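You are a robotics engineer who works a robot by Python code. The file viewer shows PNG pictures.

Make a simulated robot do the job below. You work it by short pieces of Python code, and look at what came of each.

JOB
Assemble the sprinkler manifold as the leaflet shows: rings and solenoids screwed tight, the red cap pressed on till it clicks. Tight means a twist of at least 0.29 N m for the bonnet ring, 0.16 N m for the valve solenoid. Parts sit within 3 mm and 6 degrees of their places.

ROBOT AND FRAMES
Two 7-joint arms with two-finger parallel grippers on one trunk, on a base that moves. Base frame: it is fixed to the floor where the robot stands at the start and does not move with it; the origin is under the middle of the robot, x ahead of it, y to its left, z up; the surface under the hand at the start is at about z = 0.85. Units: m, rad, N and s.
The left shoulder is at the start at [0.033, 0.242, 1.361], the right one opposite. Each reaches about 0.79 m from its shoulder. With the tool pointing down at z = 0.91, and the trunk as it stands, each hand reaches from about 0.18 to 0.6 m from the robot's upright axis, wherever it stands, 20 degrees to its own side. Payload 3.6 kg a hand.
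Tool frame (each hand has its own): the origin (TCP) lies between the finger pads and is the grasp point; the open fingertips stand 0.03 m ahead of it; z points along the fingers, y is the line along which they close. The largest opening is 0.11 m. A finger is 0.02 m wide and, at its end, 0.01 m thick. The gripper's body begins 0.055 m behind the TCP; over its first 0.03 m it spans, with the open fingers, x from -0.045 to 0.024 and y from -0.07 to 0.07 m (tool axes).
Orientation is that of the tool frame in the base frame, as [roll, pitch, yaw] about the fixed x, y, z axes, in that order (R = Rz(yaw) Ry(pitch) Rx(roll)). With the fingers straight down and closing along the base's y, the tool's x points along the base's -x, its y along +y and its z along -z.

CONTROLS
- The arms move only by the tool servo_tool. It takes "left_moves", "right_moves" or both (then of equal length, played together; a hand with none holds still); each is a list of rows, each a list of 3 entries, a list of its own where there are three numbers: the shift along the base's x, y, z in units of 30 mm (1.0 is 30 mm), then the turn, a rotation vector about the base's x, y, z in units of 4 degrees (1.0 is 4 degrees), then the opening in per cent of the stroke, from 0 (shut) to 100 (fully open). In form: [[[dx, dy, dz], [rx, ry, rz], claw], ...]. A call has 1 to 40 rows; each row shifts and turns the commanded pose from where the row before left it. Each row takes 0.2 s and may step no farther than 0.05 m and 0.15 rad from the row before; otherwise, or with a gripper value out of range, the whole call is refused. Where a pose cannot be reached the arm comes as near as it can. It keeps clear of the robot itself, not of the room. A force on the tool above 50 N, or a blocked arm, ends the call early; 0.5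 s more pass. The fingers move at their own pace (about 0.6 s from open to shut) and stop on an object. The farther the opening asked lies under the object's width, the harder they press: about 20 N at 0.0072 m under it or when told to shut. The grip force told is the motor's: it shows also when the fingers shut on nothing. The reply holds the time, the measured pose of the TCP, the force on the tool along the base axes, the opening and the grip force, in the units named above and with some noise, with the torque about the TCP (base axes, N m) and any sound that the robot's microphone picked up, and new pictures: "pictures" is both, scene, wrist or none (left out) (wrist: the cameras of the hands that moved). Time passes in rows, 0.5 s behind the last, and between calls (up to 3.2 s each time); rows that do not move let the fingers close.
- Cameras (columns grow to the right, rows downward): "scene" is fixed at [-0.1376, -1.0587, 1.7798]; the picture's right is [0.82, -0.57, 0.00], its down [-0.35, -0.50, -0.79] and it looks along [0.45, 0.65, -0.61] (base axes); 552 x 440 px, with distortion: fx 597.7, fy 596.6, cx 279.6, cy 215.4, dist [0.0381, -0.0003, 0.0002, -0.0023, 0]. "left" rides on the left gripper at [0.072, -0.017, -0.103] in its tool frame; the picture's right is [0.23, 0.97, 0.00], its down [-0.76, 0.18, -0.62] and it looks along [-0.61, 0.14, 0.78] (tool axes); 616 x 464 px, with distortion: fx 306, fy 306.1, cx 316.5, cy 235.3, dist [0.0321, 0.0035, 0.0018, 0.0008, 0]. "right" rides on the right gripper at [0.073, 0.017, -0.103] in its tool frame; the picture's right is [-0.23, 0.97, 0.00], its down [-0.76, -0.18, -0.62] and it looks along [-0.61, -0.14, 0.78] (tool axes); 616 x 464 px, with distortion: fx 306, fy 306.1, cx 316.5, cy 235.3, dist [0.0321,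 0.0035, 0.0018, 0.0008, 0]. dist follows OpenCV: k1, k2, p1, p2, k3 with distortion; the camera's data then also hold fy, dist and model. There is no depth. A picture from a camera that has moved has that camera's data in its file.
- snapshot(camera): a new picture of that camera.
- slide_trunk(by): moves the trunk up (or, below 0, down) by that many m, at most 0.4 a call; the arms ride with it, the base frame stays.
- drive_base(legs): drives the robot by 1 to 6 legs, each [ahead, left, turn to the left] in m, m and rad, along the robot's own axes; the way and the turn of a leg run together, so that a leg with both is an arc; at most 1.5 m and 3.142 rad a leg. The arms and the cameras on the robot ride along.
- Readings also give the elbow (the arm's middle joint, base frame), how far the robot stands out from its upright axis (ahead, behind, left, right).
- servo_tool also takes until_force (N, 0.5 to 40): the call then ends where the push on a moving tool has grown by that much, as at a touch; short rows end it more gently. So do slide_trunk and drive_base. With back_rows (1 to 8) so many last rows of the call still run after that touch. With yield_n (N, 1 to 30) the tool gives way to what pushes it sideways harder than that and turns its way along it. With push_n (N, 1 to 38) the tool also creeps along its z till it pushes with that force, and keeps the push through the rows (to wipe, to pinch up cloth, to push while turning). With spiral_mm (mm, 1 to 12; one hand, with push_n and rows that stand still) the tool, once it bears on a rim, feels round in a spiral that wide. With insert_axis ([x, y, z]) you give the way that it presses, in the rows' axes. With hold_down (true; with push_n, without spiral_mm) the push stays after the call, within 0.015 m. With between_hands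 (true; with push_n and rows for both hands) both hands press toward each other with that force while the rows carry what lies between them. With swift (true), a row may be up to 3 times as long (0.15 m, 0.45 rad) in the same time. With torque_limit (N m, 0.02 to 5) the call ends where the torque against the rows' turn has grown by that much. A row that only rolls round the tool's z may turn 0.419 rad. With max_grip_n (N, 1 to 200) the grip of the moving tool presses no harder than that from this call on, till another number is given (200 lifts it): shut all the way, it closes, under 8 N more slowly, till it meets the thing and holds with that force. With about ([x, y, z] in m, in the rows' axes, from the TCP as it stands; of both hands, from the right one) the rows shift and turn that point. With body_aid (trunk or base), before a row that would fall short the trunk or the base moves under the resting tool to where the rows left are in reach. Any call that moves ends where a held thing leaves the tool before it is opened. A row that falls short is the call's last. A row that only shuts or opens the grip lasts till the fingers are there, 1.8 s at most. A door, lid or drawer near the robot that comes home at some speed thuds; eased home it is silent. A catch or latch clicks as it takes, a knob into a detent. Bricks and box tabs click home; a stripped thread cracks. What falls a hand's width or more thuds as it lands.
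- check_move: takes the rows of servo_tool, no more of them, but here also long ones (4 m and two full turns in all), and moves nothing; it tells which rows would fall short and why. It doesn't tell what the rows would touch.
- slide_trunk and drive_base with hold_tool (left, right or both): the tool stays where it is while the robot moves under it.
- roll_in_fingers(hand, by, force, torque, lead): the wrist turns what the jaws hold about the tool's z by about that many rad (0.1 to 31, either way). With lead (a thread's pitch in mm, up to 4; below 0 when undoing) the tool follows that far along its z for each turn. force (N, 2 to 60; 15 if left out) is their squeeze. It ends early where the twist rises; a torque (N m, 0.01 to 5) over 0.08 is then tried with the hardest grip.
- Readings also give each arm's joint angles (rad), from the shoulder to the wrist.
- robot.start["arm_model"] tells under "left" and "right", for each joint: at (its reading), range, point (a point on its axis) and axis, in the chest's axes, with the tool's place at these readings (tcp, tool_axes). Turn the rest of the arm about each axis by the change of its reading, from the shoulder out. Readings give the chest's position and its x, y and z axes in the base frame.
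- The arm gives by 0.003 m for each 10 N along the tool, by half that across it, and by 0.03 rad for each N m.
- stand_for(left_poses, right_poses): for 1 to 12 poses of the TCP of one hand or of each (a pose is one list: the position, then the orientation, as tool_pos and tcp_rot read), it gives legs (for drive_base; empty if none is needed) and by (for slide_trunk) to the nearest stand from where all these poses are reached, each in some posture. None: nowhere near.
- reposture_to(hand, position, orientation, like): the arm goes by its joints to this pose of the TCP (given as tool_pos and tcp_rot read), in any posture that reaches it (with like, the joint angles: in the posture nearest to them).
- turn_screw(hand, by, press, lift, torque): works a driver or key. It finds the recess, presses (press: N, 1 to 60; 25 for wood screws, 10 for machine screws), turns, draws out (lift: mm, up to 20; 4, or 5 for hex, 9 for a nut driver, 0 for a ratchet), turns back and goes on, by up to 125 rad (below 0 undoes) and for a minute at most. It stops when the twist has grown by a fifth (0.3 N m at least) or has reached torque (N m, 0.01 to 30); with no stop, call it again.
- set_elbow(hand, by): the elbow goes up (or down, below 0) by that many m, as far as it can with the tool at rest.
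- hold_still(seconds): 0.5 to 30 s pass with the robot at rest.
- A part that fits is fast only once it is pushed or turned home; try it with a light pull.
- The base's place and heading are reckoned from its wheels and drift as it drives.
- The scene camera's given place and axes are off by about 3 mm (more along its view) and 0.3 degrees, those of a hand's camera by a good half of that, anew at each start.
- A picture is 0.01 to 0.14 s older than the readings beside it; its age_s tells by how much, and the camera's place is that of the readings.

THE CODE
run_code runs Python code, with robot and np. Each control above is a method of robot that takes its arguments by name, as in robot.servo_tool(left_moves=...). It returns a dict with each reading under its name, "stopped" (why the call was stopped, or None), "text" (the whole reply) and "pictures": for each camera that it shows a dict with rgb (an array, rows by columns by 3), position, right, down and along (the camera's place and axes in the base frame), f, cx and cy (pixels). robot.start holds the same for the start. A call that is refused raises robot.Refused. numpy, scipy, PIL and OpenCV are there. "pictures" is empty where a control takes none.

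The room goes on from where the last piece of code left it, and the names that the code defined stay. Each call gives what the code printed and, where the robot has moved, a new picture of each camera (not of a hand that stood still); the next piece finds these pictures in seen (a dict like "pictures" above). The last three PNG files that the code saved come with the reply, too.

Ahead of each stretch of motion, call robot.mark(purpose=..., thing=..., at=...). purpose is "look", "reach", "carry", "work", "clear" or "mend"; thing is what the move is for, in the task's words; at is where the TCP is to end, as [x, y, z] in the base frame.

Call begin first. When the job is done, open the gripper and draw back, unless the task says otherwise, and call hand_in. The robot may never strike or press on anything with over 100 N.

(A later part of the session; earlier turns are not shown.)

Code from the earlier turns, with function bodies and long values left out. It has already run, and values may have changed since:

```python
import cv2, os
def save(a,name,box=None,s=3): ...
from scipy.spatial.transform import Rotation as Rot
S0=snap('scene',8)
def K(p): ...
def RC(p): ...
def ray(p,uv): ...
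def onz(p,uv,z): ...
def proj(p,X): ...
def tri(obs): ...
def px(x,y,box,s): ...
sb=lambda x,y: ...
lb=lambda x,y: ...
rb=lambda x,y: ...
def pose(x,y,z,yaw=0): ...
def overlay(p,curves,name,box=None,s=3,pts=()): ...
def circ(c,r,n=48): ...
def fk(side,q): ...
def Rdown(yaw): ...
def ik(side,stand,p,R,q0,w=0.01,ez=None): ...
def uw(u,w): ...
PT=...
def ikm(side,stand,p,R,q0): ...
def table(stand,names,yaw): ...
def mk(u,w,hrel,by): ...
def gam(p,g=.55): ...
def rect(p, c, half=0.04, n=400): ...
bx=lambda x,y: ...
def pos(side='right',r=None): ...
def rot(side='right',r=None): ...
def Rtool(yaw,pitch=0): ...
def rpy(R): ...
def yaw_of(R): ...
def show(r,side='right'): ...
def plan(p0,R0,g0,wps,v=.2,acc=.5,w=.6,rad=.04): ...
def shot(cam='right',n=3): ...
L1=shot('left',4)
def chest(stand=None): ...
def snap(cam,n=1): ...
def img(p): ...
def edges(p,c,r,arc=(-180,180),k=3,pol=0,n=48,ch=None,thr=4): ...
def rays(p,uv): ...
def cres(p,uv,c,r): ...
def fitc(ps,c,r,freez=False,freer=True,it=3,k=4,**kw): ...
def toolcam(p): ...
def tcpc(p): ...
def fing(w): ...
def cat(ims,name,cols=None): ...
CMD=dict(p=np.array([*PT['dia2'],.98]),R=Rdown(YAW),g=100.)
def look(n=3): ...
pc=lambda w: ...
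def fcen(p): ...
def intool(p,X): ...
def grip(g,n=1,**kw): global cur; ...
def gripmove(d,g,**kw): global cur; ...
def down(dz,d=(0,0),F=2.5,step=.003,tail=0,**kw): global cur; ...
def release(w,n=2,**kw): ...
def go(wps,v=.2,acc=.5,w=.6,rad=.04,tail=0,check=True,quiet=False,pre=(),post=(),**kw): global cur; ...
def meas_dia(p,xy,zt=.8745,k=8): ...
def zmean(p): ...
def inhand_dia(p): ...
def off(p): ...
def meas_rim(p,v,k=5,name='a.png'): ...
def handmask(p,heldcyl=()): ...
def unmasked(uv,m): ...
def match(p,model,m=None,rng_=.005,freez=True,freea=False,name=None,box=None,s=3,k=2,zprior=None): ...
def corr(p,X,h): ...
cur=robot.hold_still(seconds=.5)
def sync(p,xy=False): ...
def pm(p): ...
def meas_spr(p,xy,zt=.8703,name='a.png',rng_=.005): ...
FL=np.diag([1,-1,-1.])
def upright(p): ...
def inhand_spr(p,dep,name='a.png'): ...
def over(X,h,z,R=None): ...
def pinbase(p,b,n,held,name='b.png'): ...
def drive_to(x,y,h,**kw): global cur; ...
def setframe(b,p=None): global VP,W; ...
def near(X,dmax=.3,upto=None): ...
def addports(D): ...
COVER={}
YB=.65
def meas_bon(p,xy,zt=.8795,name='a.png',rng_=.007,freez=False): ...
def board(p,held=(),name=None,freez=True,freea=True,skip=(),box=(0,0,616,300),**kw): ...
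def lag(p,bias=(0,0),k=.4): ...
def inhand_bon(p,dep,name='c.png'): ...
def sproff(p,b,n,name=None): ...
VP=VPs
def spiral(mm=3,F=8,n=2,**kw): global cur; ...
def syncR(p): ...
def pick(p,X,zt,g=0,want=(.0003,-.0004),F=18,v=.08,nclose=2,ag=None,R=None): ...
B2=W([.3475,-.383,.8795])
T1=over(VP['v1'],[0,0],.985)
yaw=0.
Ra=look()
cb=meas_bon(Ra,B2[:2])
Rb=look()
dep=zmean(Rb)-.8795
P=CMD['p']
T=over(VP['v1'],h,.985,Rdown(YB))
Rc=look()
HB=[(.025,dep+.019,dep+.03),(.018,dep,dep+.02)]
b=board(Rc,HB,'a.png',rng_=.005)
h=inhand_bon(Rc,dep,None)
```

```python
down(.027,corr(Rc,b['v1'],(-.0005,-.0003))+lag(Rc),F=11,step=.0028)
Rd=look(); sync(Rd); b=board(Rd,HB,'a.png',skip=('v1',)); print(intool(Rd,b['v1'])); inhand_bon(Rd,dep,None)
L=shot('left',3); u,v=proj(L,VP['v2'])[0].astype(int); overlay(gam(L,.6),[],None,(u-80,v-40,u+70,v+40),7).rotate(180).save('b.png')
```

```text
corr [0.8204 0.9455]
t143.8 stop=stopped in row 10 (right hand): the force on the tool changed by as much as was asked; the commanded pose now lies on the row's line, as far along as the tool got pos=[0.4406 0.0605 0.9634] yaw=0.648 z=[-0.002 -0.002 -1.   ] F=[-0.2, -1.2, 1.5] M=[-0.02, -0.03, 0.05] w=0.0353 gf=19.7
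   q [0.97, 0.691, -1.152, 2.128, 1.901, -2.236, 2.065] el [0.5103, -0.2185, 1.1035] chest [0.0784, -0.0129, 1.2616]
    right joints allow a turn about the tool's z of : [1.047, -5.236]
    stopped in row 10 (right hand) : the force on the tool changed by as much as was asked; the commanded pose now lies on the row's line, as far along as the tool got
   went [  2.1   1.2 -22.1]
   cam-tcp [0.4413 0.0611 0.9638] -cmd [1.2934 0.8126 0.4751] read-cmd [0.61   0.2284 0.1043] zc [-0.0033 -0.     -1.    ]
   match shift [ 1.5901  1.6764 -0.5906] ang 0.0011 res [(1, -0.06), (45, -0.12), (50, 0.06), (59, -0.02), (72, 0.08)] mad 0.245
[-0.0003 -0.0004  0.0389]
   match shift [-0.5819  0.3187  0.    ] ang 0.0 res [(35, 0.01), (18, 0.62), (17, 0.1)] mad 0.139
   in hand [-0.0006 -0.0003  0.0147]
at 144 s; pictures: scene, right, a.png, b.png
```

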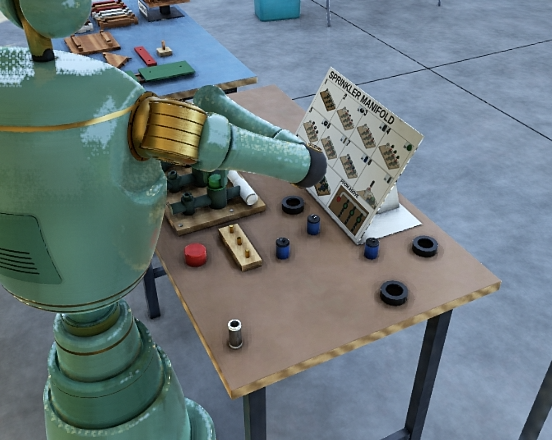

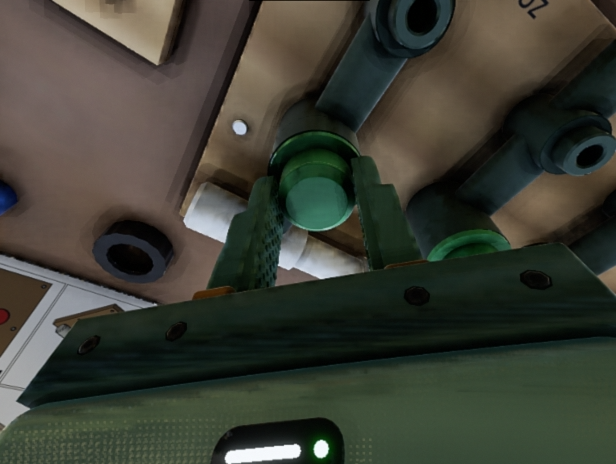

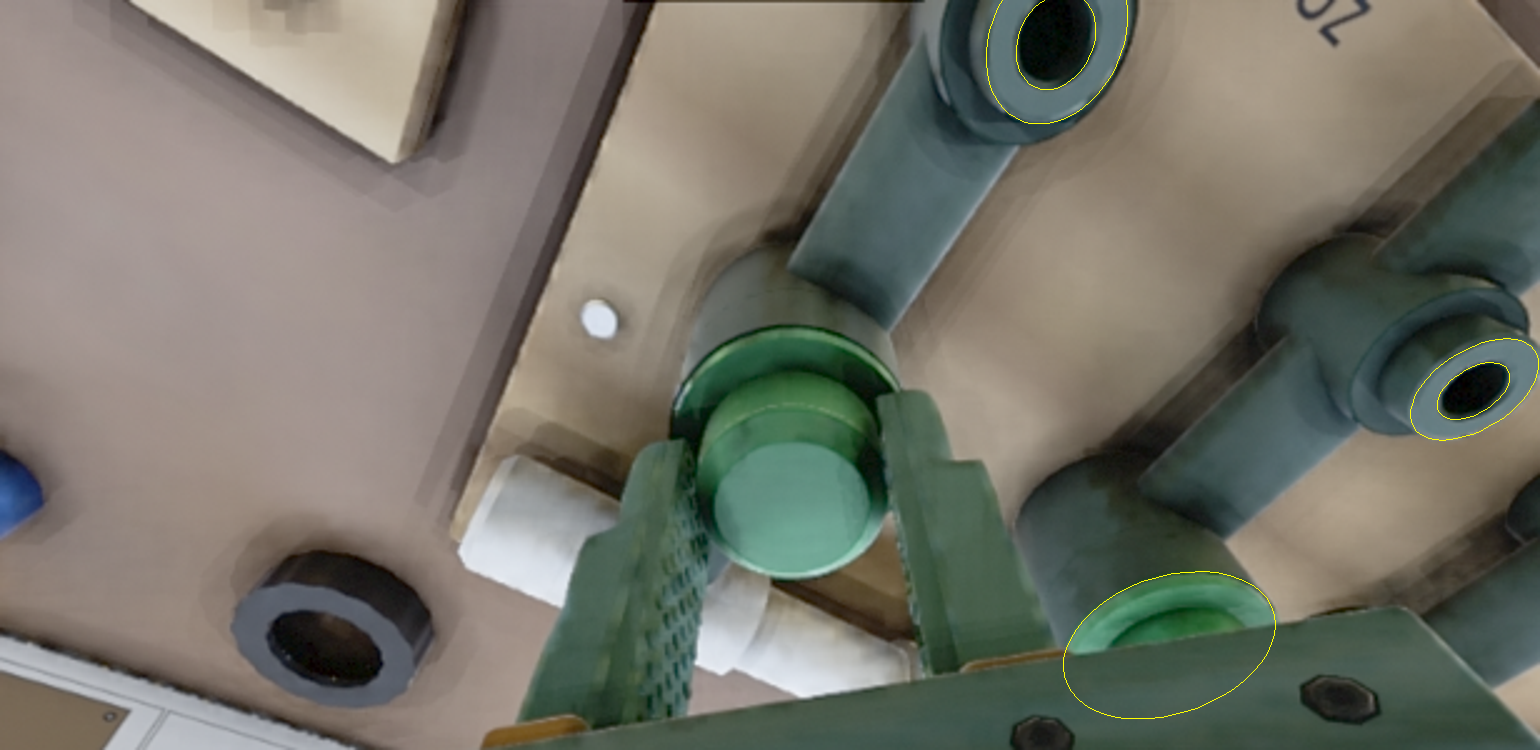

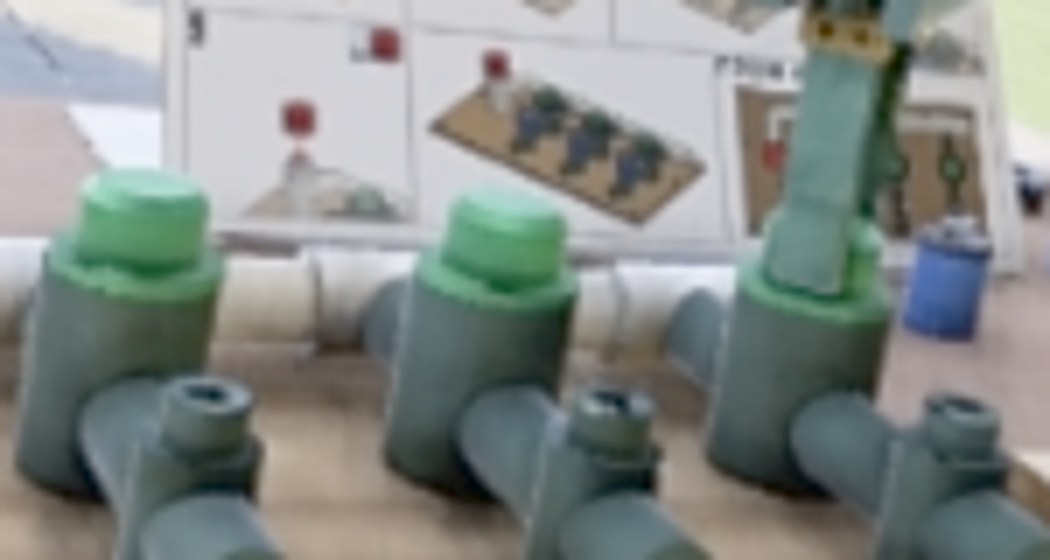

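```python
COVER['v1']='bon'
def lr(x,y): u,v=px(x,y,(160,150),4.5); return (615-u,463-v)
TR,_=tri([(S0,px(925,515,(270,50),6)),(L1,lr(577,148))]); print('top right',TR,_)
BL=onz(L1,lr(200,680),.852); BR=np.array([.643,-.262,.852]); print('bottom left',BL)
e1=(BL-BR)/np.linalg.norm(BL-BR); e2=(TR-BR)-((TR-BR)@e1)*e1; Hh=np.linalg.norm(e2); e2/=Hh; print(e1,e2,Hh,np.linalg.norm(BL-BR))
LEAF=np.array([BR+e1*a+e2*c for a in np.linspace(0,np.linalg.norm(BL-BR),42) for c in np.linspace(0,Hh,30)])
def handpts(w):
    P=[[x,y,z] for x in np.linspace(-.045,.024,4) for y in np.linspace(-.07,.07,7) for z in(-.055,-.085)]
    P+=[[.05*np.cos(a),.06*np.sin(a),z] for a in np.linspace(0,6.28,12) for z in(-.11,-.15,-.19,-.23)]
    P+=[[.073+x,.017+y,-.103+z] for x in(-.025,.03) for y in(-.025,.025) for z in(-.03,.02)]
    P+=[[x,s*(w/2+t),z] for x in(-.012,.012) for s in(1,-1) for t,z in((.01,.03),(.018,0),(.018,-.04))]
    return np.array(P)
def clear_leaf(p,R,w):
    Lw=np.array([W(x) for x in LEAF[::1]]) if 'LW' not in globals() else LW
    Hp=np.array(p)+handpts(w)@R.T; return np.linalg.norm(Hp[:,None]-Lw[None],axis=2).min()
LW=np.array([W(x) for x in LEAF])
for n in ('ring1','ring3'):
    X=W([PT[n][0]+.0035,PT[n][1],.8835]); print(n,[(y,round(clear_leaf(X,Rdown(y),.075),3)) for y in(-.1,.14,.4,.65,1.,1.4)])
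for sgn,tot in((1,4.5),(-1,1.)):
    n=int(tot/.14); print(sgn,robot.check_move(right_moves=[[[0,0,0],[0,0,sgn*.14/np.radians(4)],0]]*n)['text'])
```

```text
top right [ 0.7842 -0.285   1.1162] [array([ 0.1, -0.4]), array([-0.1, -0.2])]
bottom left [0.7026 0.1589 0.852 ]
[0.1402 0.9901 0.    ] [ 0.4713 -0.0668  0.8795] 0.30046030434037985 0.42513096934292827
ring1 [(-0.1, np.float64(0.055)), (0.14, np.float64(0.045)), (0.4, np.float64(0.034)), (0.65, np.float64(0.027)), (1.0, np.float64(0.021)), (1.4, np.float64(0.021))]
ring3 [(-0.1, np.float64(0.023)), (0.14, np.float64(0.023)), (0.4, np.float64(0.026)), (0.65, np.float64(0.027)), (1.0, np.float64(0.025)), (1.4, np.float64(0.033))]
1 every row is in reach
-1 every row is in reach
at 144 s; pictures: scene
```

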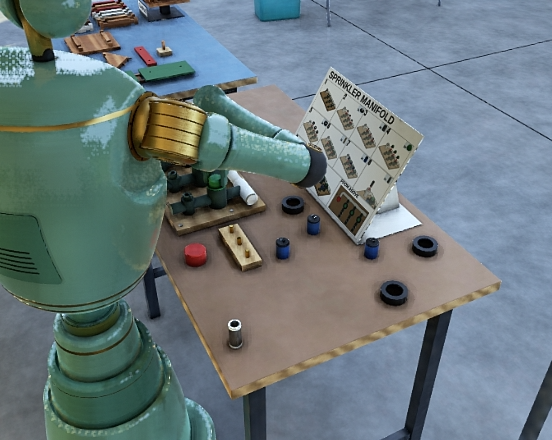

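```python
G1=W([.6035,-.050,.869])
robot.mark(purpose='clear',thing='third bonnet',at=list(CMD['p']+[0,0,.03]))
grip(pc(.048),1)
robot.mark(purpose='reach',thing='first ring',at=[G1[0],G1[1],.884])
P=CMD['p']; T=np.array([G1[0],G1[1],.925])
go([(P+[0,0,.045],None,pc(.055)),(T+[-.01,0,.06],Rdown(.3),pc(.076)),(T,None,None)],v=.18,rad=.035,tail=1)
Ra=look(); sync(Ra)
def meas_ring(p,xy,zt=.869,name='a.png',rng_=.007,freez=False):
    x,y=xy
    C=match(p,[([x,y,zt],.0183,(-180,180),1),([x,y,zt],.0284,(-180,180),0),([x,y,zt-.0183],.0284,(120,240),1)],handmask(p),freez=freez,rng_=rng_,name=name,box=(230,70,410,240),s=5.5)
    print('   ring',C[0],'tool',intool(p,C[0])); return C[0]
cg=meas_ring(Ra,G1[:2])
```

```text
t144.3 stop=None pos=[0.4408 0.0607 0.963 ] yaw=0.648 z=[-0.004 -0.003 -1.   ] F=[0.4, -0.4, 0.6] M=[-0.01, -0.03, 0.0] w=0.0483 gf=0.0
   q [0.97, 0.691, -1.152, 2.126, 1.901, -2.236, 2.063] el [0.5115, -0.2125, 1.1066] chest [0.0787, -0.0127, 1.2616]
    right joints allow a turn about the tool's z of : [1.047, -5.236]
    right_mean force : [0.1, -0.36, 0.52]
t147.1 stop=None pos=[ 0.6048 -0.0453  0.9245] yaw=0.297 z=[-0.003 -0.001 -1.   ] F=[-0.1, 0.1, 0.9] M=[0.0, 0.03, -0.01] w=0.0761 gf=0.0
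   q [0.771, 0.986, -0.869, 1.796, 1.749, -1.93, 1.609] el [0.4958, -0.3154, 1.1242] chest [0.0791, -0.0122, 1.2627]
    right joints allow a turn about the tool's z of : [1.396, -4.712]
   cam-tcp [ 0.6036 -0.0451  0.9244] -cmd [-0.1676 -0.3859 -0.6462] read-cmd [ 1.038  -0.5732 -0.5   ] zc [-0.0048  0.0018 -1.    ]
   match shift [0.8941 1.9983 0.    ] ang 0.0 res [(72, 0.06), (72, 0.78), (18, 0.98)] mad 0.465
   ring [ 0.6047 -0.0427  0.869 ] tool [-0.0019  0.0018  0.0554]
at 147 s; pictures: scene, right, a.png
```

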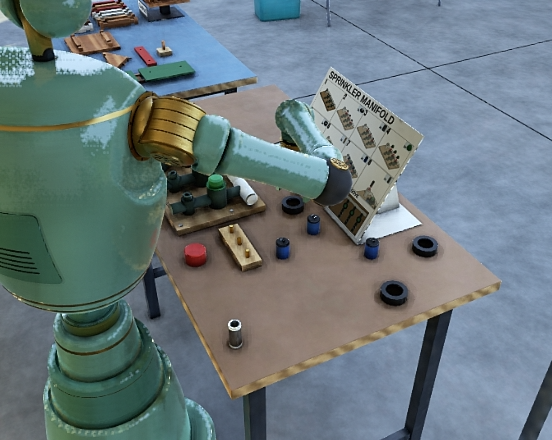

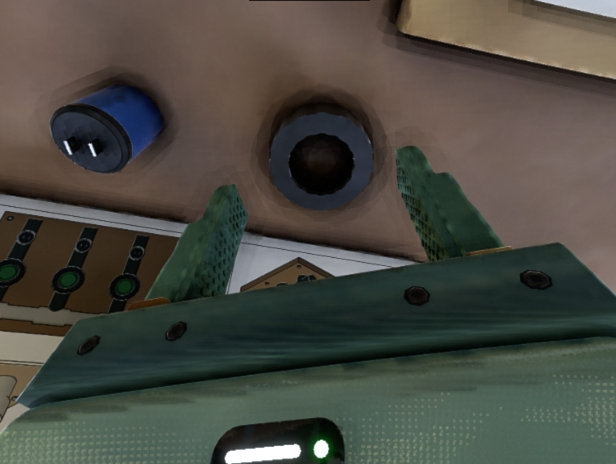

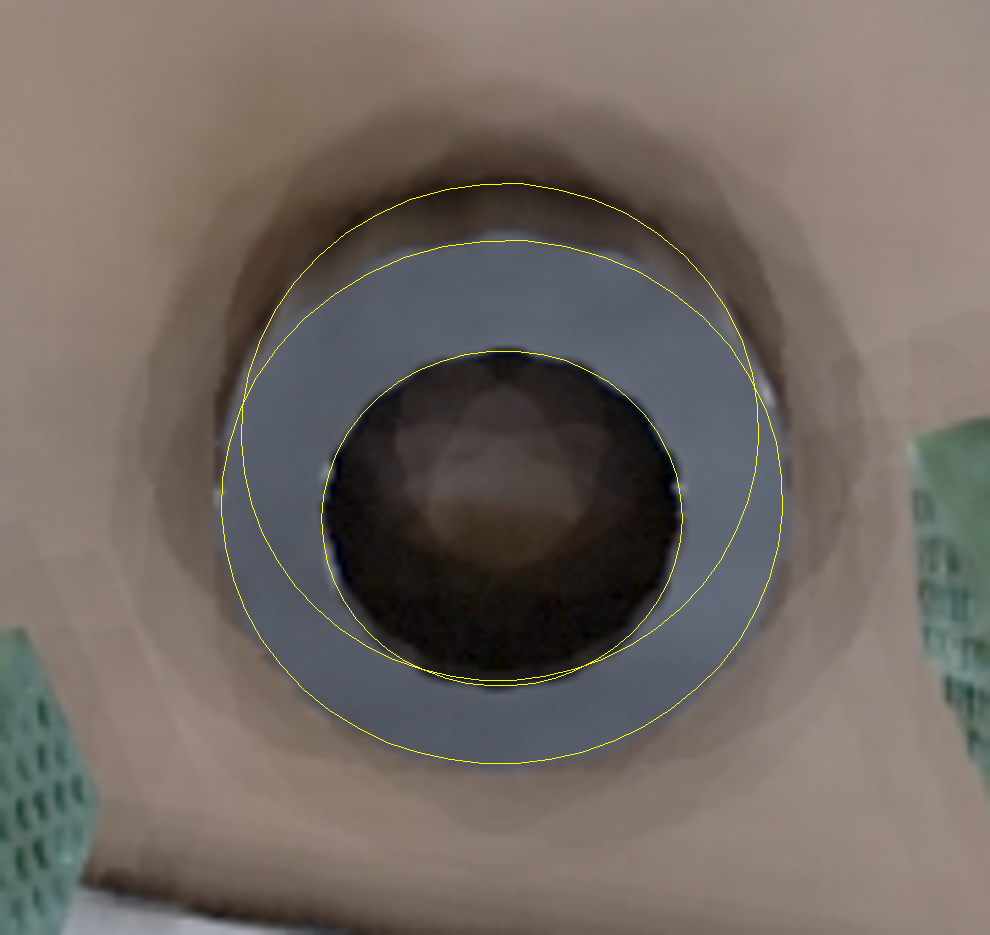

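```python
pick(Ra,cg,.8845,F=20,want=(.0004,-.0003),R=Rdown(.3))
Rb=look(); sync(Rb,True)
def inhand_ring(p,dep,name='c.png'):
    f=upright(p)
    C=match(f,[([0,0,-dep],.0184,(-180,180),0),([0,0,-dep],.0292,(-180,180),0)],handmask(p),freez=False,rng_=.004,name=name,box=(220,100,420,270),s=4.5)
    print('   in hand',FL@C[0]); return FL@C[0]
dep=zmean(Rb)-.869; h=inhand_ring(Rb,dep)
assert 0.054<cur['right_grip_width']<0.062
YR=.9
robot.mark(purpose='carry',thing='first ring onto the far valve',at=[*VP['v3'][:2],.957])
P=CMD['p']; T=over(VP['v3'],h,.990,Rdown(YR))
go([(P+[-.003,0,.085],None,0),([.53,.12,1.015],Rdown(.6),0),(T+[0,0,.025],Rdown(YR),0),(T,None,0)],v=.2,rad=.03,tail=1)
Rc=look(); sync(Rc)
def board2(p,n,held,name='a.png',rng_=.004):
    """ports, plus the bonnet flanges that are still bare"""
    model=[(VP[k],r,(-180,180),pol) for k in('p1','p2','p3') if k not in COVER for r,pol in((.0105,0),(.0059,1))]
    model+=[(VP[k]+[0,0,.0004],.0248,(100,260),0) for k in('v1','v2','v3') if COVER.get(k)=='bon']
    model+=[(VP[k]+[0,0,.0235],.0139,(80,280),-1) for k in('v1','v2','v3') if k!=n]
    model=[(VP['v2'],.025,(170,176),0)]+model
    C=match(p,model,handmask(p,held),freez=True,freea=True,name=name,box=(0,0,616,300),s=2.5,rng_=rng_)
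    a=np.arctan2(*(C[-1]-C[1])[1::-1])-np.arctan2(*(model[-1][0]-model[1][0])[1::-1])
    return {k:C[0]+Rot.from_euler('z',a).apply(v-VP['v2']) for k,v in VP.items()}
HR=[(.0295,dep,dep+.0185)]
b=board2(Rc,'v3',HR); print(intool(Rc,b['v3'])); h=inhand_ring(Rc,dep,'b.png')
```

```text
shift [  1.564    2.6007 -39.9269]
t149.2 stop=None pos=[ 0.6044 -0.0415  0.8853] yaw=0.297 z=[-0.002 -0.002 -1.   ] F=[0.2, -0.4, 1.2] M=[0.03, 0.01, 0.01] w=0.058 gf=20.0
   q [0.714, 0.93, -0.876, 1.709, 1.632, -1.838, 1.525] el [0.4885, -0.3079, 1.1047] chest [0.0789, -0.0123, 1.2627]
    right joints allow a turn about the tool's z of : [1.396, -4.538]
    right_mean force : [0.14, -0.03, 0.6]
   cam-tcp [ 0.6064 -0.0421  0.8859] -cmd [1.0979 0.0647 1.4301] read-cmd [-0.9261  0.6261  0.8   ] zc [-0.0035 -0.0024 -1.    ]
   match shift [-0.6087  0.1853  0.    ] ang 0.0 res [(68, 0.21), (52, 0.14)] mad 0.255
   in hand [-0.0006 -0.0002  0.0166]
t153.0 stop=None pos=[0.4678 0.2761 0.991 ] yaw=0.897 z=[-0.    -0.005 -1.   ] F=[-1.5, -0.6, -0.7] M=[-0.01, -0.02, -0.01] w=0.058 gf=20.5
   q [1.208, 0.026, -1.089, 1.192, 1.773, -2.248, 1.536] el [0.4575, -0.0119, 1.1397] chest [0.0799, -0.012, 1.2602]
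    right joints allow a turn about the tool's z of : [1.571, -4.538]
   cam-tcp [0.4686 0.2756 0.9919] -cmd [ 0.5423 -1.5535  1.857 ] read-cmd [-0.3047 -1.0608  1.    ] zc [-0.0009 -0.004  -1.    ]
   match shift [0.1541 0.292  1.8728] ang -0.0004 res [(72, 0.26), (72, 0.03), (5, 0.7), (19, 0.06)] mad 0.202
[-0.0021  0.0013  0.0645]
   match shift [-0.6643  0.2264  0.    ] ang 0.0 res [(69, 0.22), (52, -0.0)] mad 0.294
   in hand [-0.0007 -0.0002  0.0166]
at 153 s; pictures: scene, right, c.png, a.png, b.png
```

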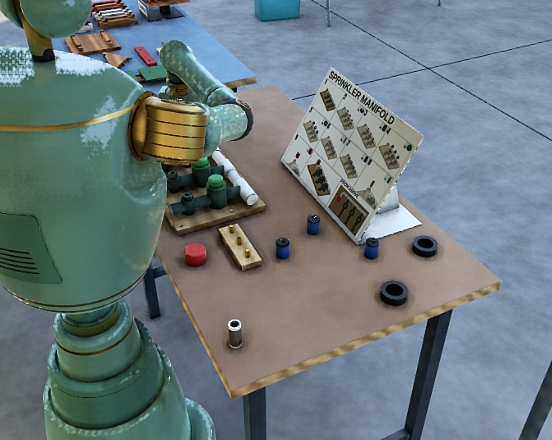

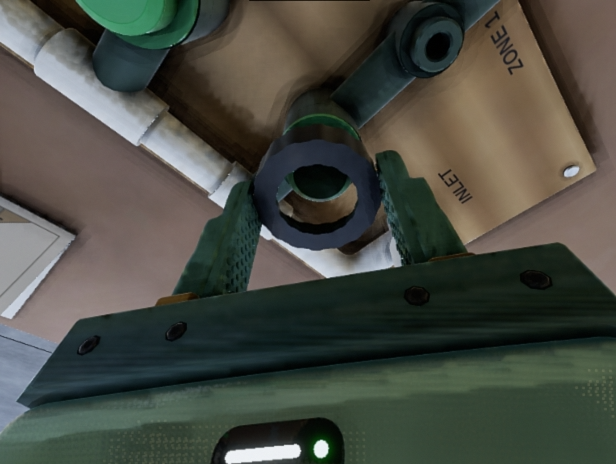

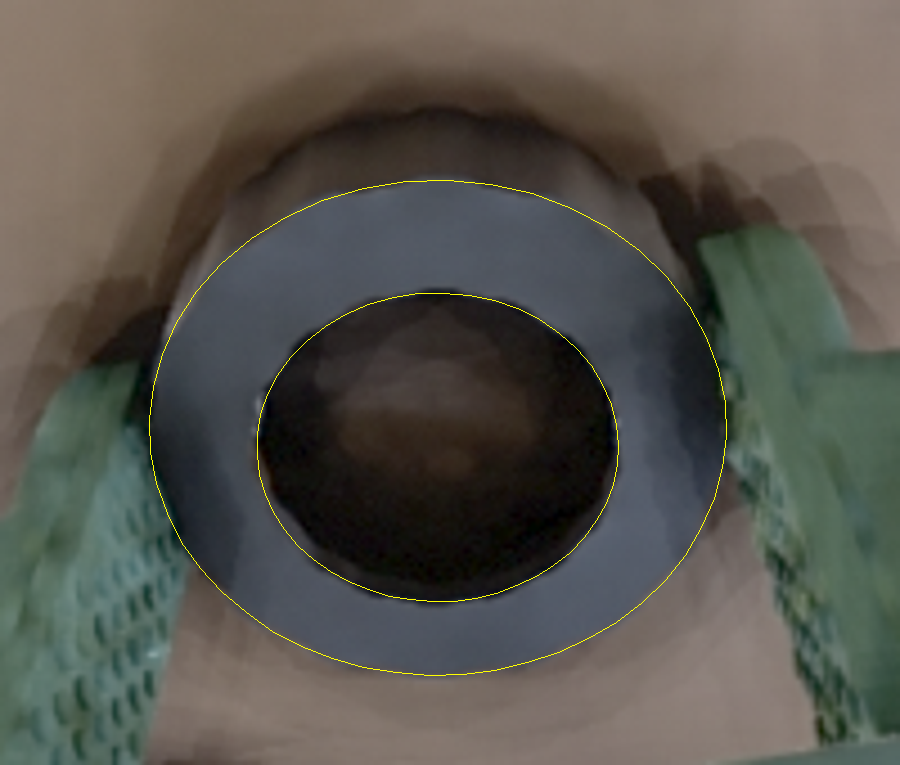

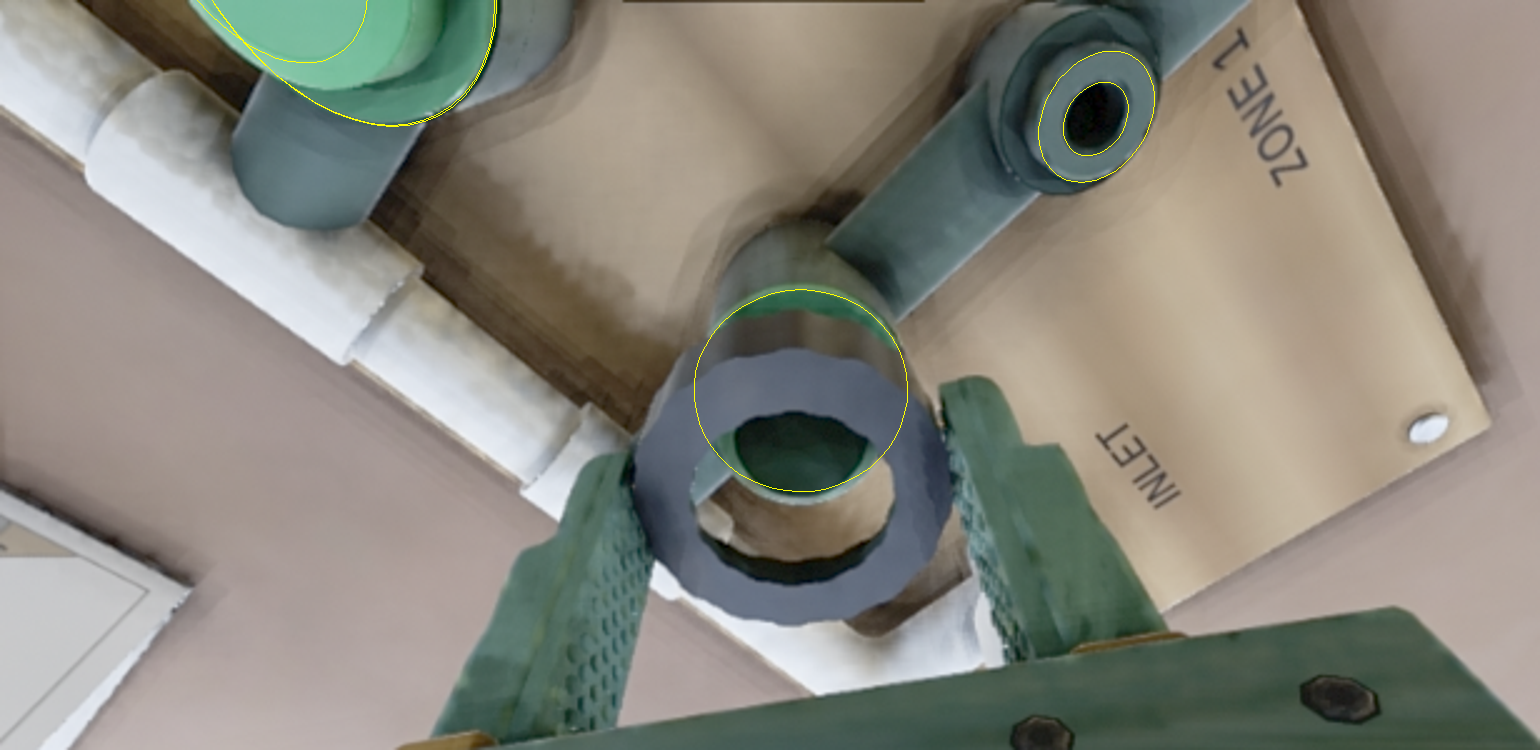

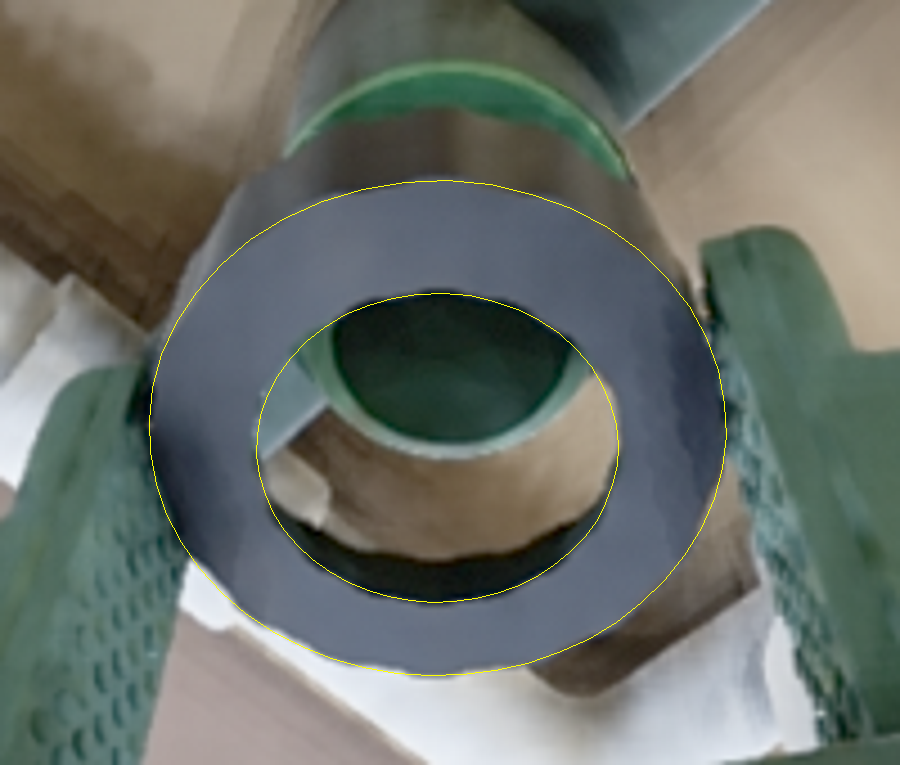

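```python
def under_ring(p,n,h,name='a.png',rng_=.004):
    v=VP[n]+[0,0,p['tc'][2]-zmean(p)]; m=handmask(p,[(.0295,h[2],h[2]+.0185)])
    hole=np.zeros(m.shape,np.uint8); cv2.fillConvexPoly(hole,proj(toolcam(p),circ([h[0],h[1],h[2]+.001],.017)).round().astype(np.int32),1); m=m&(hole==0)
    out=[]
    for model in ([(v+[0,0,.0004],.0249,(110,250),0)],[(v+[0,0,.0235],.0139,(-90,90),1)],[(v+[0,0,.0004],.0249,(110,250),0),(v+[0,0,.0235],.0139,(-90,90),1)]):
        C=match(p,model,m,freez=False,rng_=rng_); out.append(C[0]); print('      tool',intool(p,C[0]))
    c=out[-1]-[0,0,.0004]; overlay(gam(p,.55),[circ(c,.0249),circ(c+[0,0,.0235],.0139)],name,(240,90,400,230),6)
    return c
cv=under_ring(Rc,'v3',h)
```

```text
match shift [0.0939 0.9706 0.    ] ang 0.0 res [(19, 0.05)] mad 0.162
      tool [-0.0025  0.0019  0.0655]
   match shift [-0.2347 -0.345   0.    ] ang 0.0 res [(35, 0.0)] mad 0.061
      tool [-0.0012  0.0013  0.0424]
   match shift [-0.2255 -0.3542  0.    ] ang 0.0 res [(10, -0.0), (35, 0.01)] mad 0.063
      tool [-0.0013  0.0013  0.0655]
at 153 s; pictures: a.png
```

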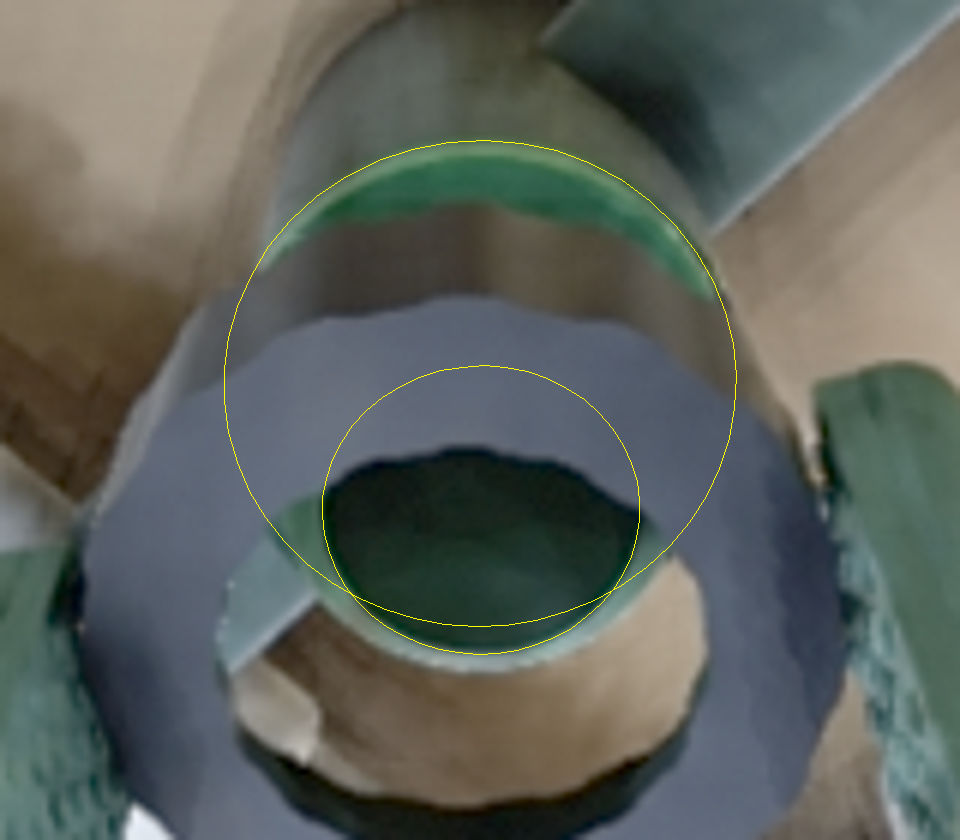

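```python
down(.046,corr(Rc,cv,(-.0002,-.0002))+lag(Rc),F=7,step=.0033)
Rd=look(); sync(Rd); inhand_ring(Rd,dep,'a.png')
print('ring top above rim',(zmean(Rd)-dep-.9255)*1000)
def side(n,name='b.png',box=(-60,-40,40,40),s=9):
    L=shot('left',3); u,v=proj(L,VP[n])[0].astype(int); overlay(gam(L,.6),[],None,(u+box[0],v+box[1],u+box[2],v+box[3]),s).rotate(180).save(name); return L
side('v3');
```

```text
corr [-0.4628  1.7964]
t155.7 stop=stopped in row 11 (right hand): the force on the tool changed by as much as was asked; the commanded pose now lies on the row's line, as far along as the tool got pos=[0.4657 0.2775 0.9601] yaw=0.897 z=[-0.001 -0.002 -1.   ] F=[1.3, 1.4, -0.4] M=[0.09, -0.01, 0.03] w=0.058 gf=19.7
   q [1.155, 0.012, -1.094, 1.15, 1.667, -2.159, 1.452] el [0.4484, -0.0105, 1.1237] chest [0.08, -0.0117, 1.2601]
    right joints allow a turn about the tool's z of : [1.571, -4.363]
    stopped in row 11 (right hand) : the force on the tool changed by as much as was asked; the commanded pose now lies on the row's line, as far along as the tool got
   went [ -2.1   1.4 -30.9]
   cam-tcp [0.4672 0.2771 0.9602] -cmd [-0.5276 -1.3218 -0.3695] read-cmd [-1.9894 -0.9343 -0.4285] zc [-0.0005 -0.0003 -1.    ]
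   match shift [-1.4155  1.1416  0.    ] ang 0.0 res [(72, -0.06), (51, 0.2)] mad 0.137
   in hand [-0.0014 -0.0011  0.0166]
ring top above rim 18.014456158388704
at 156 s; pictures: scene, right, a.png, b.png
```

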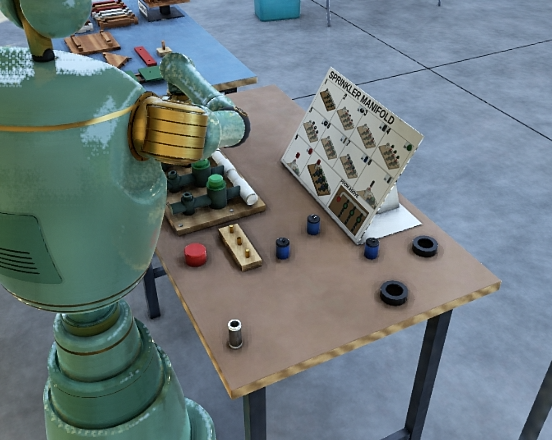

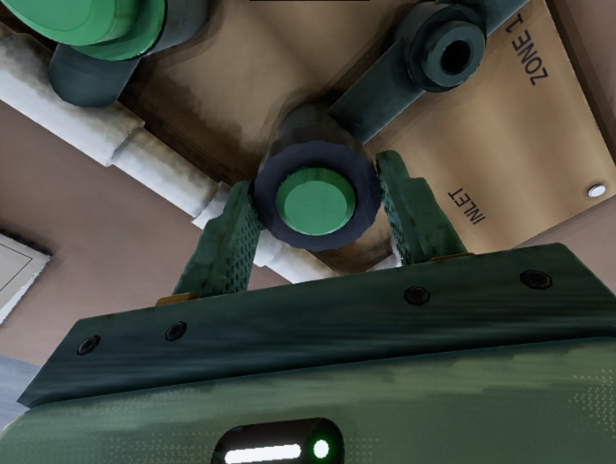

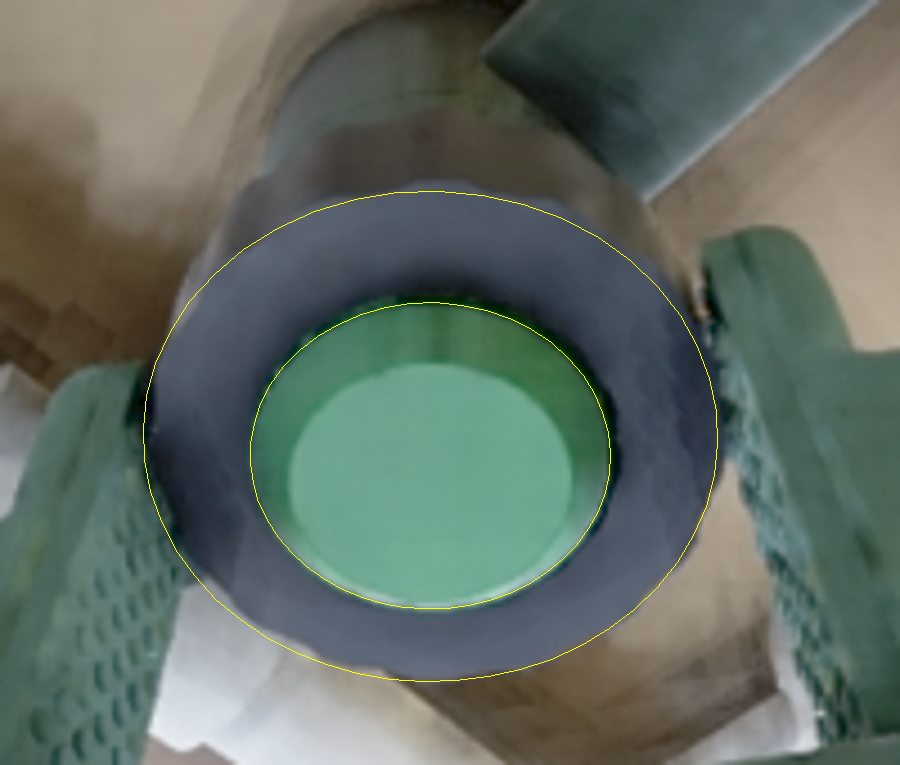

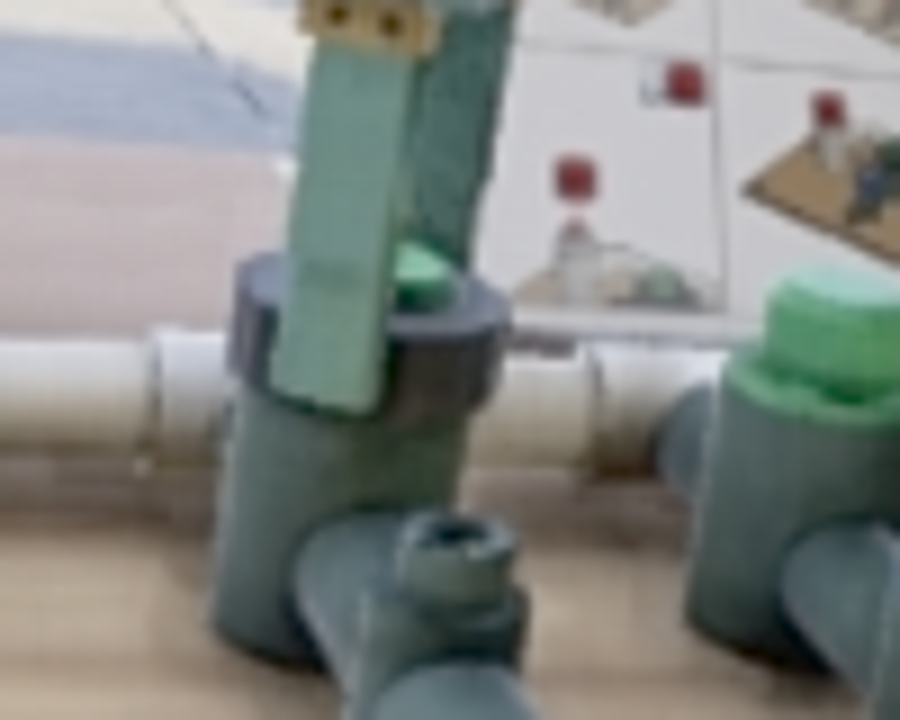

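```python
def dome(p,n,name=None,r0=None):
    v=VP[n]+[0,0,p['tc'][2]-zmean(p)+.0235]
    C=match(p,[(v,.0139,(-180,180),-1)],handmask(p),freez=True,rng_=.004,name=name,box=(240,120,400,260),s=5,zprior=.002); print('   dome top in tool',intool(p,C[0])); return C[0]
dome(Rd,'v3','a.png')
b=board2(Rd,'v3',HR,'b.png'); print(intool(Rd,b['v3']))
f=upright(Rd); C=match(f,[([0,0,-dep],.0292,(-180,180),0)],handmask(Rd),freez=False,rng_=.002); print(FL@C[0])
```

```text
match shift [-2.4134 -1.9479  4.564 ] ang 0.0 res [(68, 0.0)] mad 0.22
   dome top in tool [ 0.0018 -0.0002  0.0066]
   match shift [-0.2169  0.3721 -0.5105] ang -0.0015 res [(72, 0.04), (72, 0.04), (12, 0.01)] mad 0.184
[-0.0015 -0.0006  0.0352]
   match shift [-0.9658  0.4508  0.    ] ang 0.0 res [(52, 0.04)] mad 0.302
[-0.001  -0.0005  0.0166]
at 156 s; pictures: a.png, b.png
```

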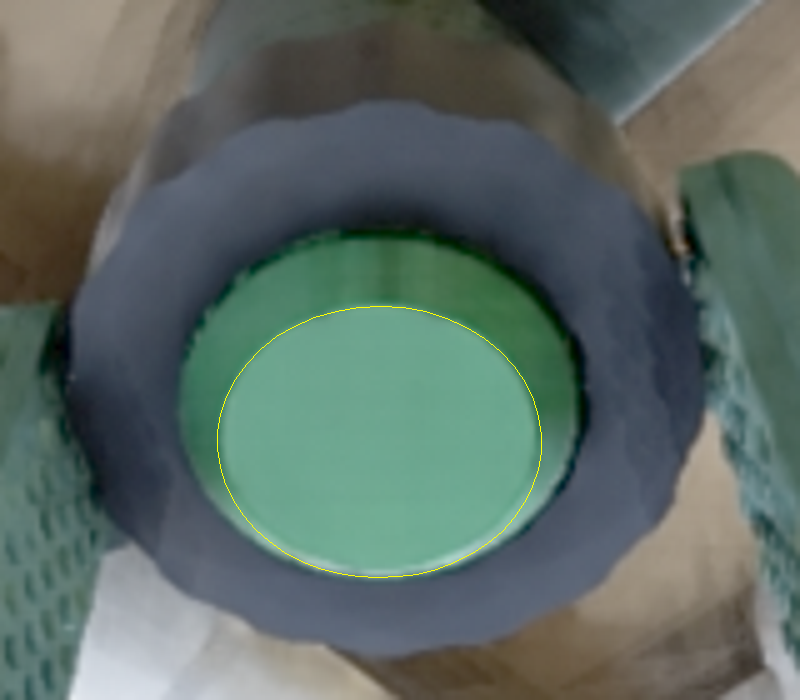

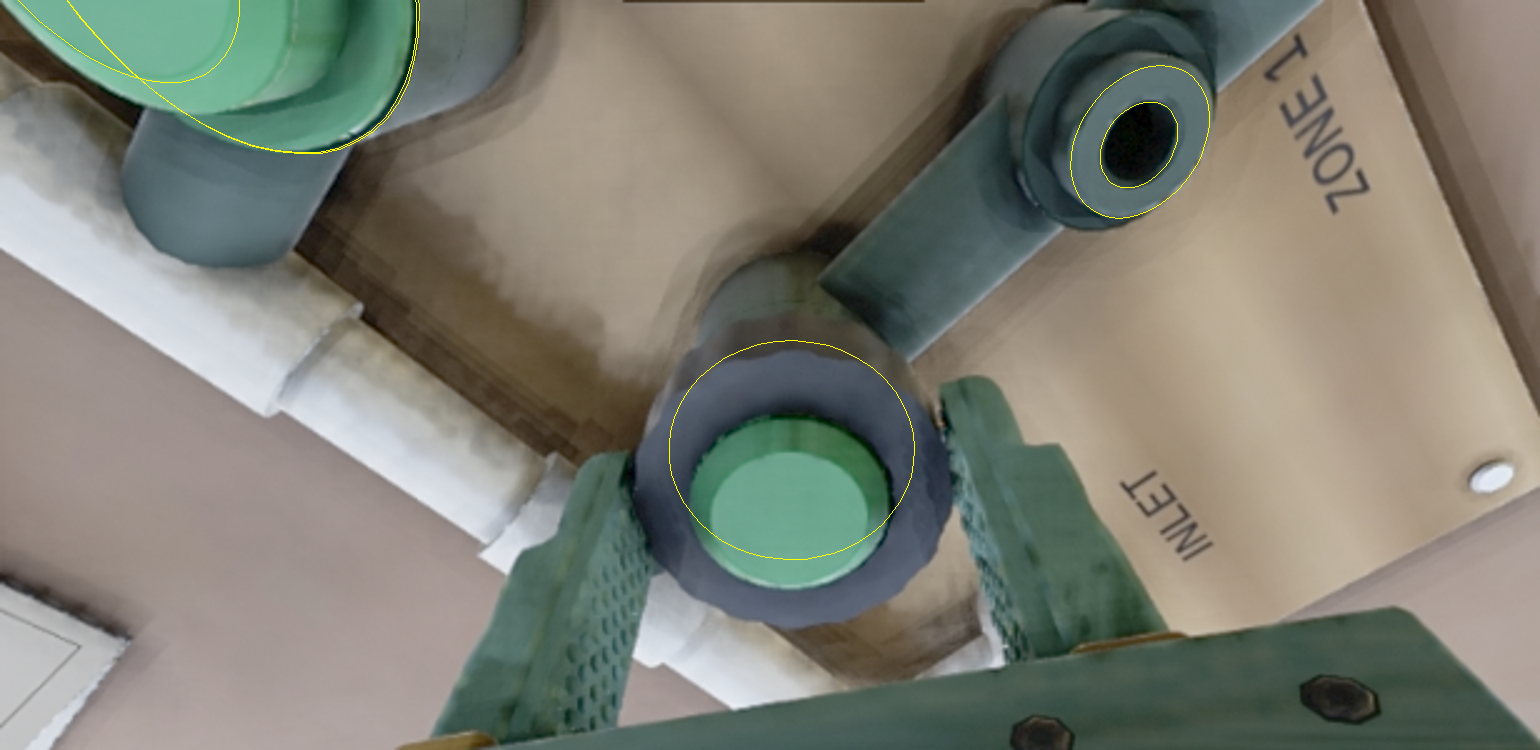

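```python
def rawcall(rows,**kw):
    global cur
    p0=pos().copy(); y0=yaw_of(rot()); r=robot.servo_tool(right_moves=rows,**kw); cur=r; show(r)
    print('   went',(pos()-p0)*1000,'yaw',y0,'->',yaw_of(rot())); return r
robot.mark(purpose='work',thing='first ring: set on the thread and screw tight',at=[*VP['v3'][:2],.949])
d=Rd['Rc']@np.array([-.0009,-.0003,0])
rawcall([[[d[0]/.03,d[1]/.03,0],[0,0,0],0]]+[[[0,0,0],[0,0,0],0]]*5,push_n=9)
CMD['p']=CMD['p']+d
Rd=look(); sync(Rd); print('ring top above rim',(zmean(Rd)-dep-.9255)*1000)
overlay(gam(Rd,.55),[],'a.png',(230,100,410,270),5); side('v3');
```

```text
t157.0 stop=None pos=[0.4657 0.2775 0.9601] yaw=0.897 z=[-0.002 -0.003 -1.   ] F=[-2.1, -1.7, 7.0] M=[-0.03, 0.0, -0.01] w=0.058 gf=19.4
   q [1.157, 0.009, -1.093, 1.141, 1.663, -2.155, 1.445] el [0.4498, -0.0117, 1.1208] chest [0.0783, -0.0129, 1.262]
    right joints allow a turn about the tool's z of : [1.571, -4.363]
    right_mean force : [-1.63, -1.65, 9.76]
   went [0. 0. 0.] yaw 0.8965926535897932 -> 0.896592653589793
   cam-tcp [0.4672 0.2771 0.9602] -cmd [-1.3109 -1.8402  0.0791] read-cmd [-2.7863 -1.4491 -0.029 ] zc [-0.0011 -0.0006 -1.    ]
ring top above rim 18.038987540838324
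at 157 s; pictures: scene, a.png, b.png
```

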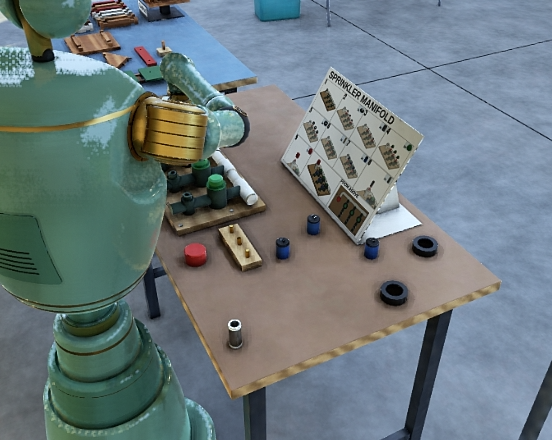

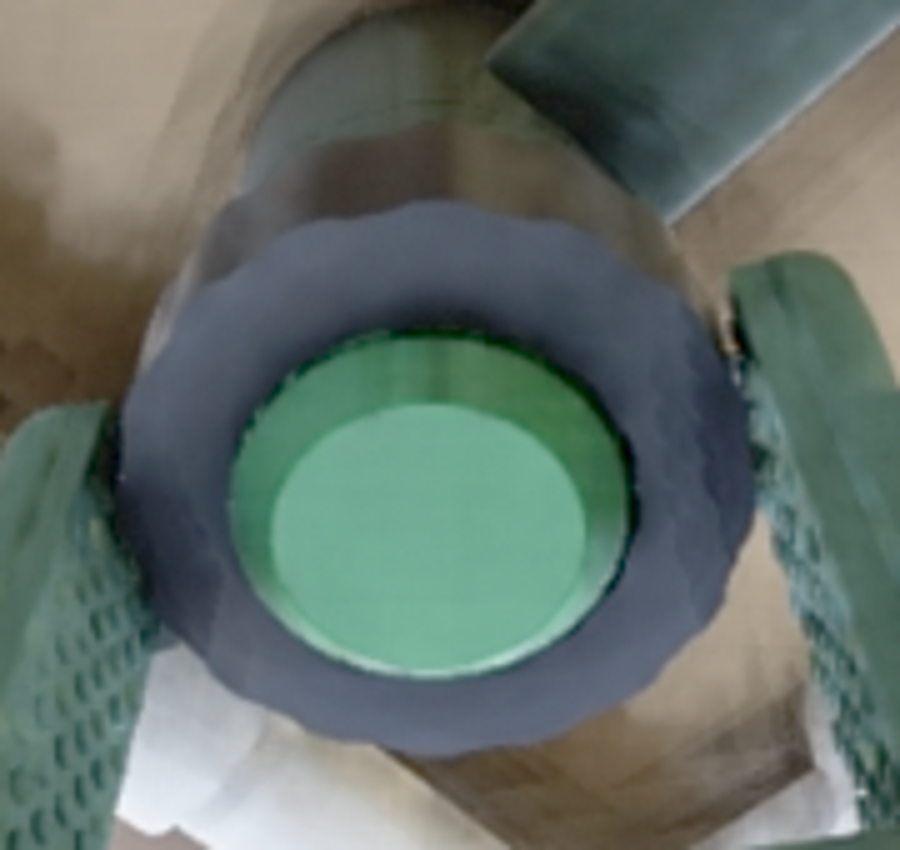

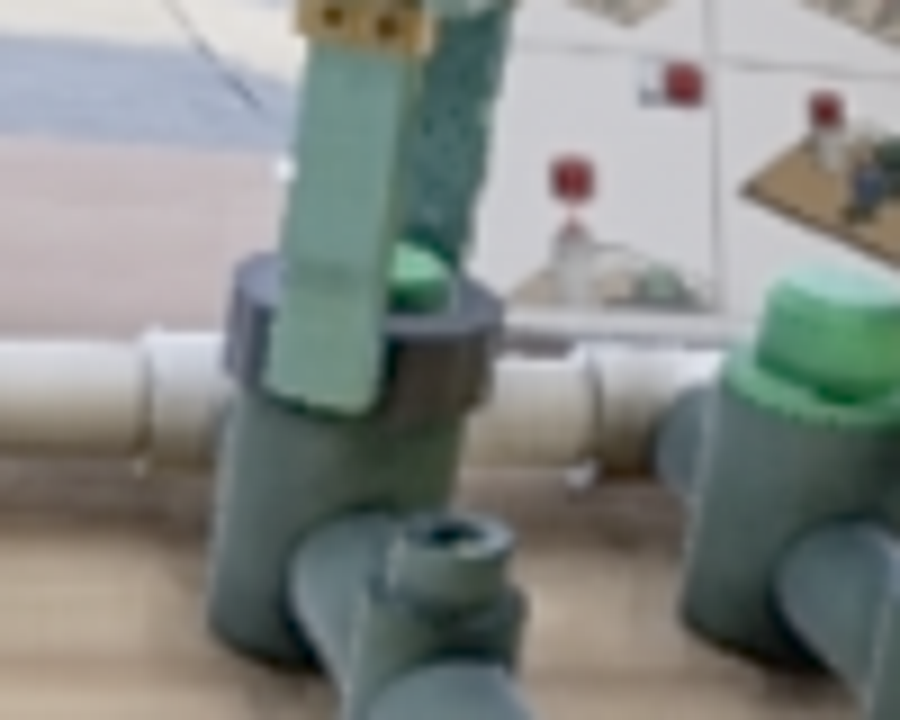

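```python
def rollrows(a,step,g=0):
    n=int(np.ceil(abs(a)/step)); return [[[0,0,0],[0,0,-a/n/np.radians(4)],g]]*n
z0=zmean(Rd)
rawcall(rollrows(1.45,.145),push_n=6,torque_limit=.25)
Rd=look(); print('ring top above rim',(zmean(Rd)-dep-.9255)*1000,'dz',(zmean(Rd)-z0)*1000)
overlay(gam(Rd,.55),[],'a.png',(230,100,410,270),5); side('v3');
```

```text
t159.5 stop=None pos=[0.4652 0.2799 0.9592] yaw=-0.547 z=[-0.002  0.004 -1.   ] F=[-2.1, 5.1, 6.5] M=[0.01, 0.13, 0.02] w=0.058 gf=20.5
   q [1.192, 0.024, -1.161, 1.138, 1.693, -2.087, 2.873] el [0.4539, -0.012, 1.129] chest [0.0788, -0.0124, 1.2624]
    right joints allow a turn about the tool's z of : [0.175, -5.76]
   went [-0.5  2.4 -0.9] yaw 0.896592653589793 -> -0.5465926535897933
   cam-tcp [0.4684 0.2799 0.9601] -cmd [-0.0523  0.9655 -0.05  ] read-cmd [-3.2863  0.9509 -0.954 ] zc [-0.004   0.0055 -1.    ]
ring top above rim 17.536962637144992 dz -0.5020249036933322
at 160 s; pictures: scene, right, a.png, b.png
```

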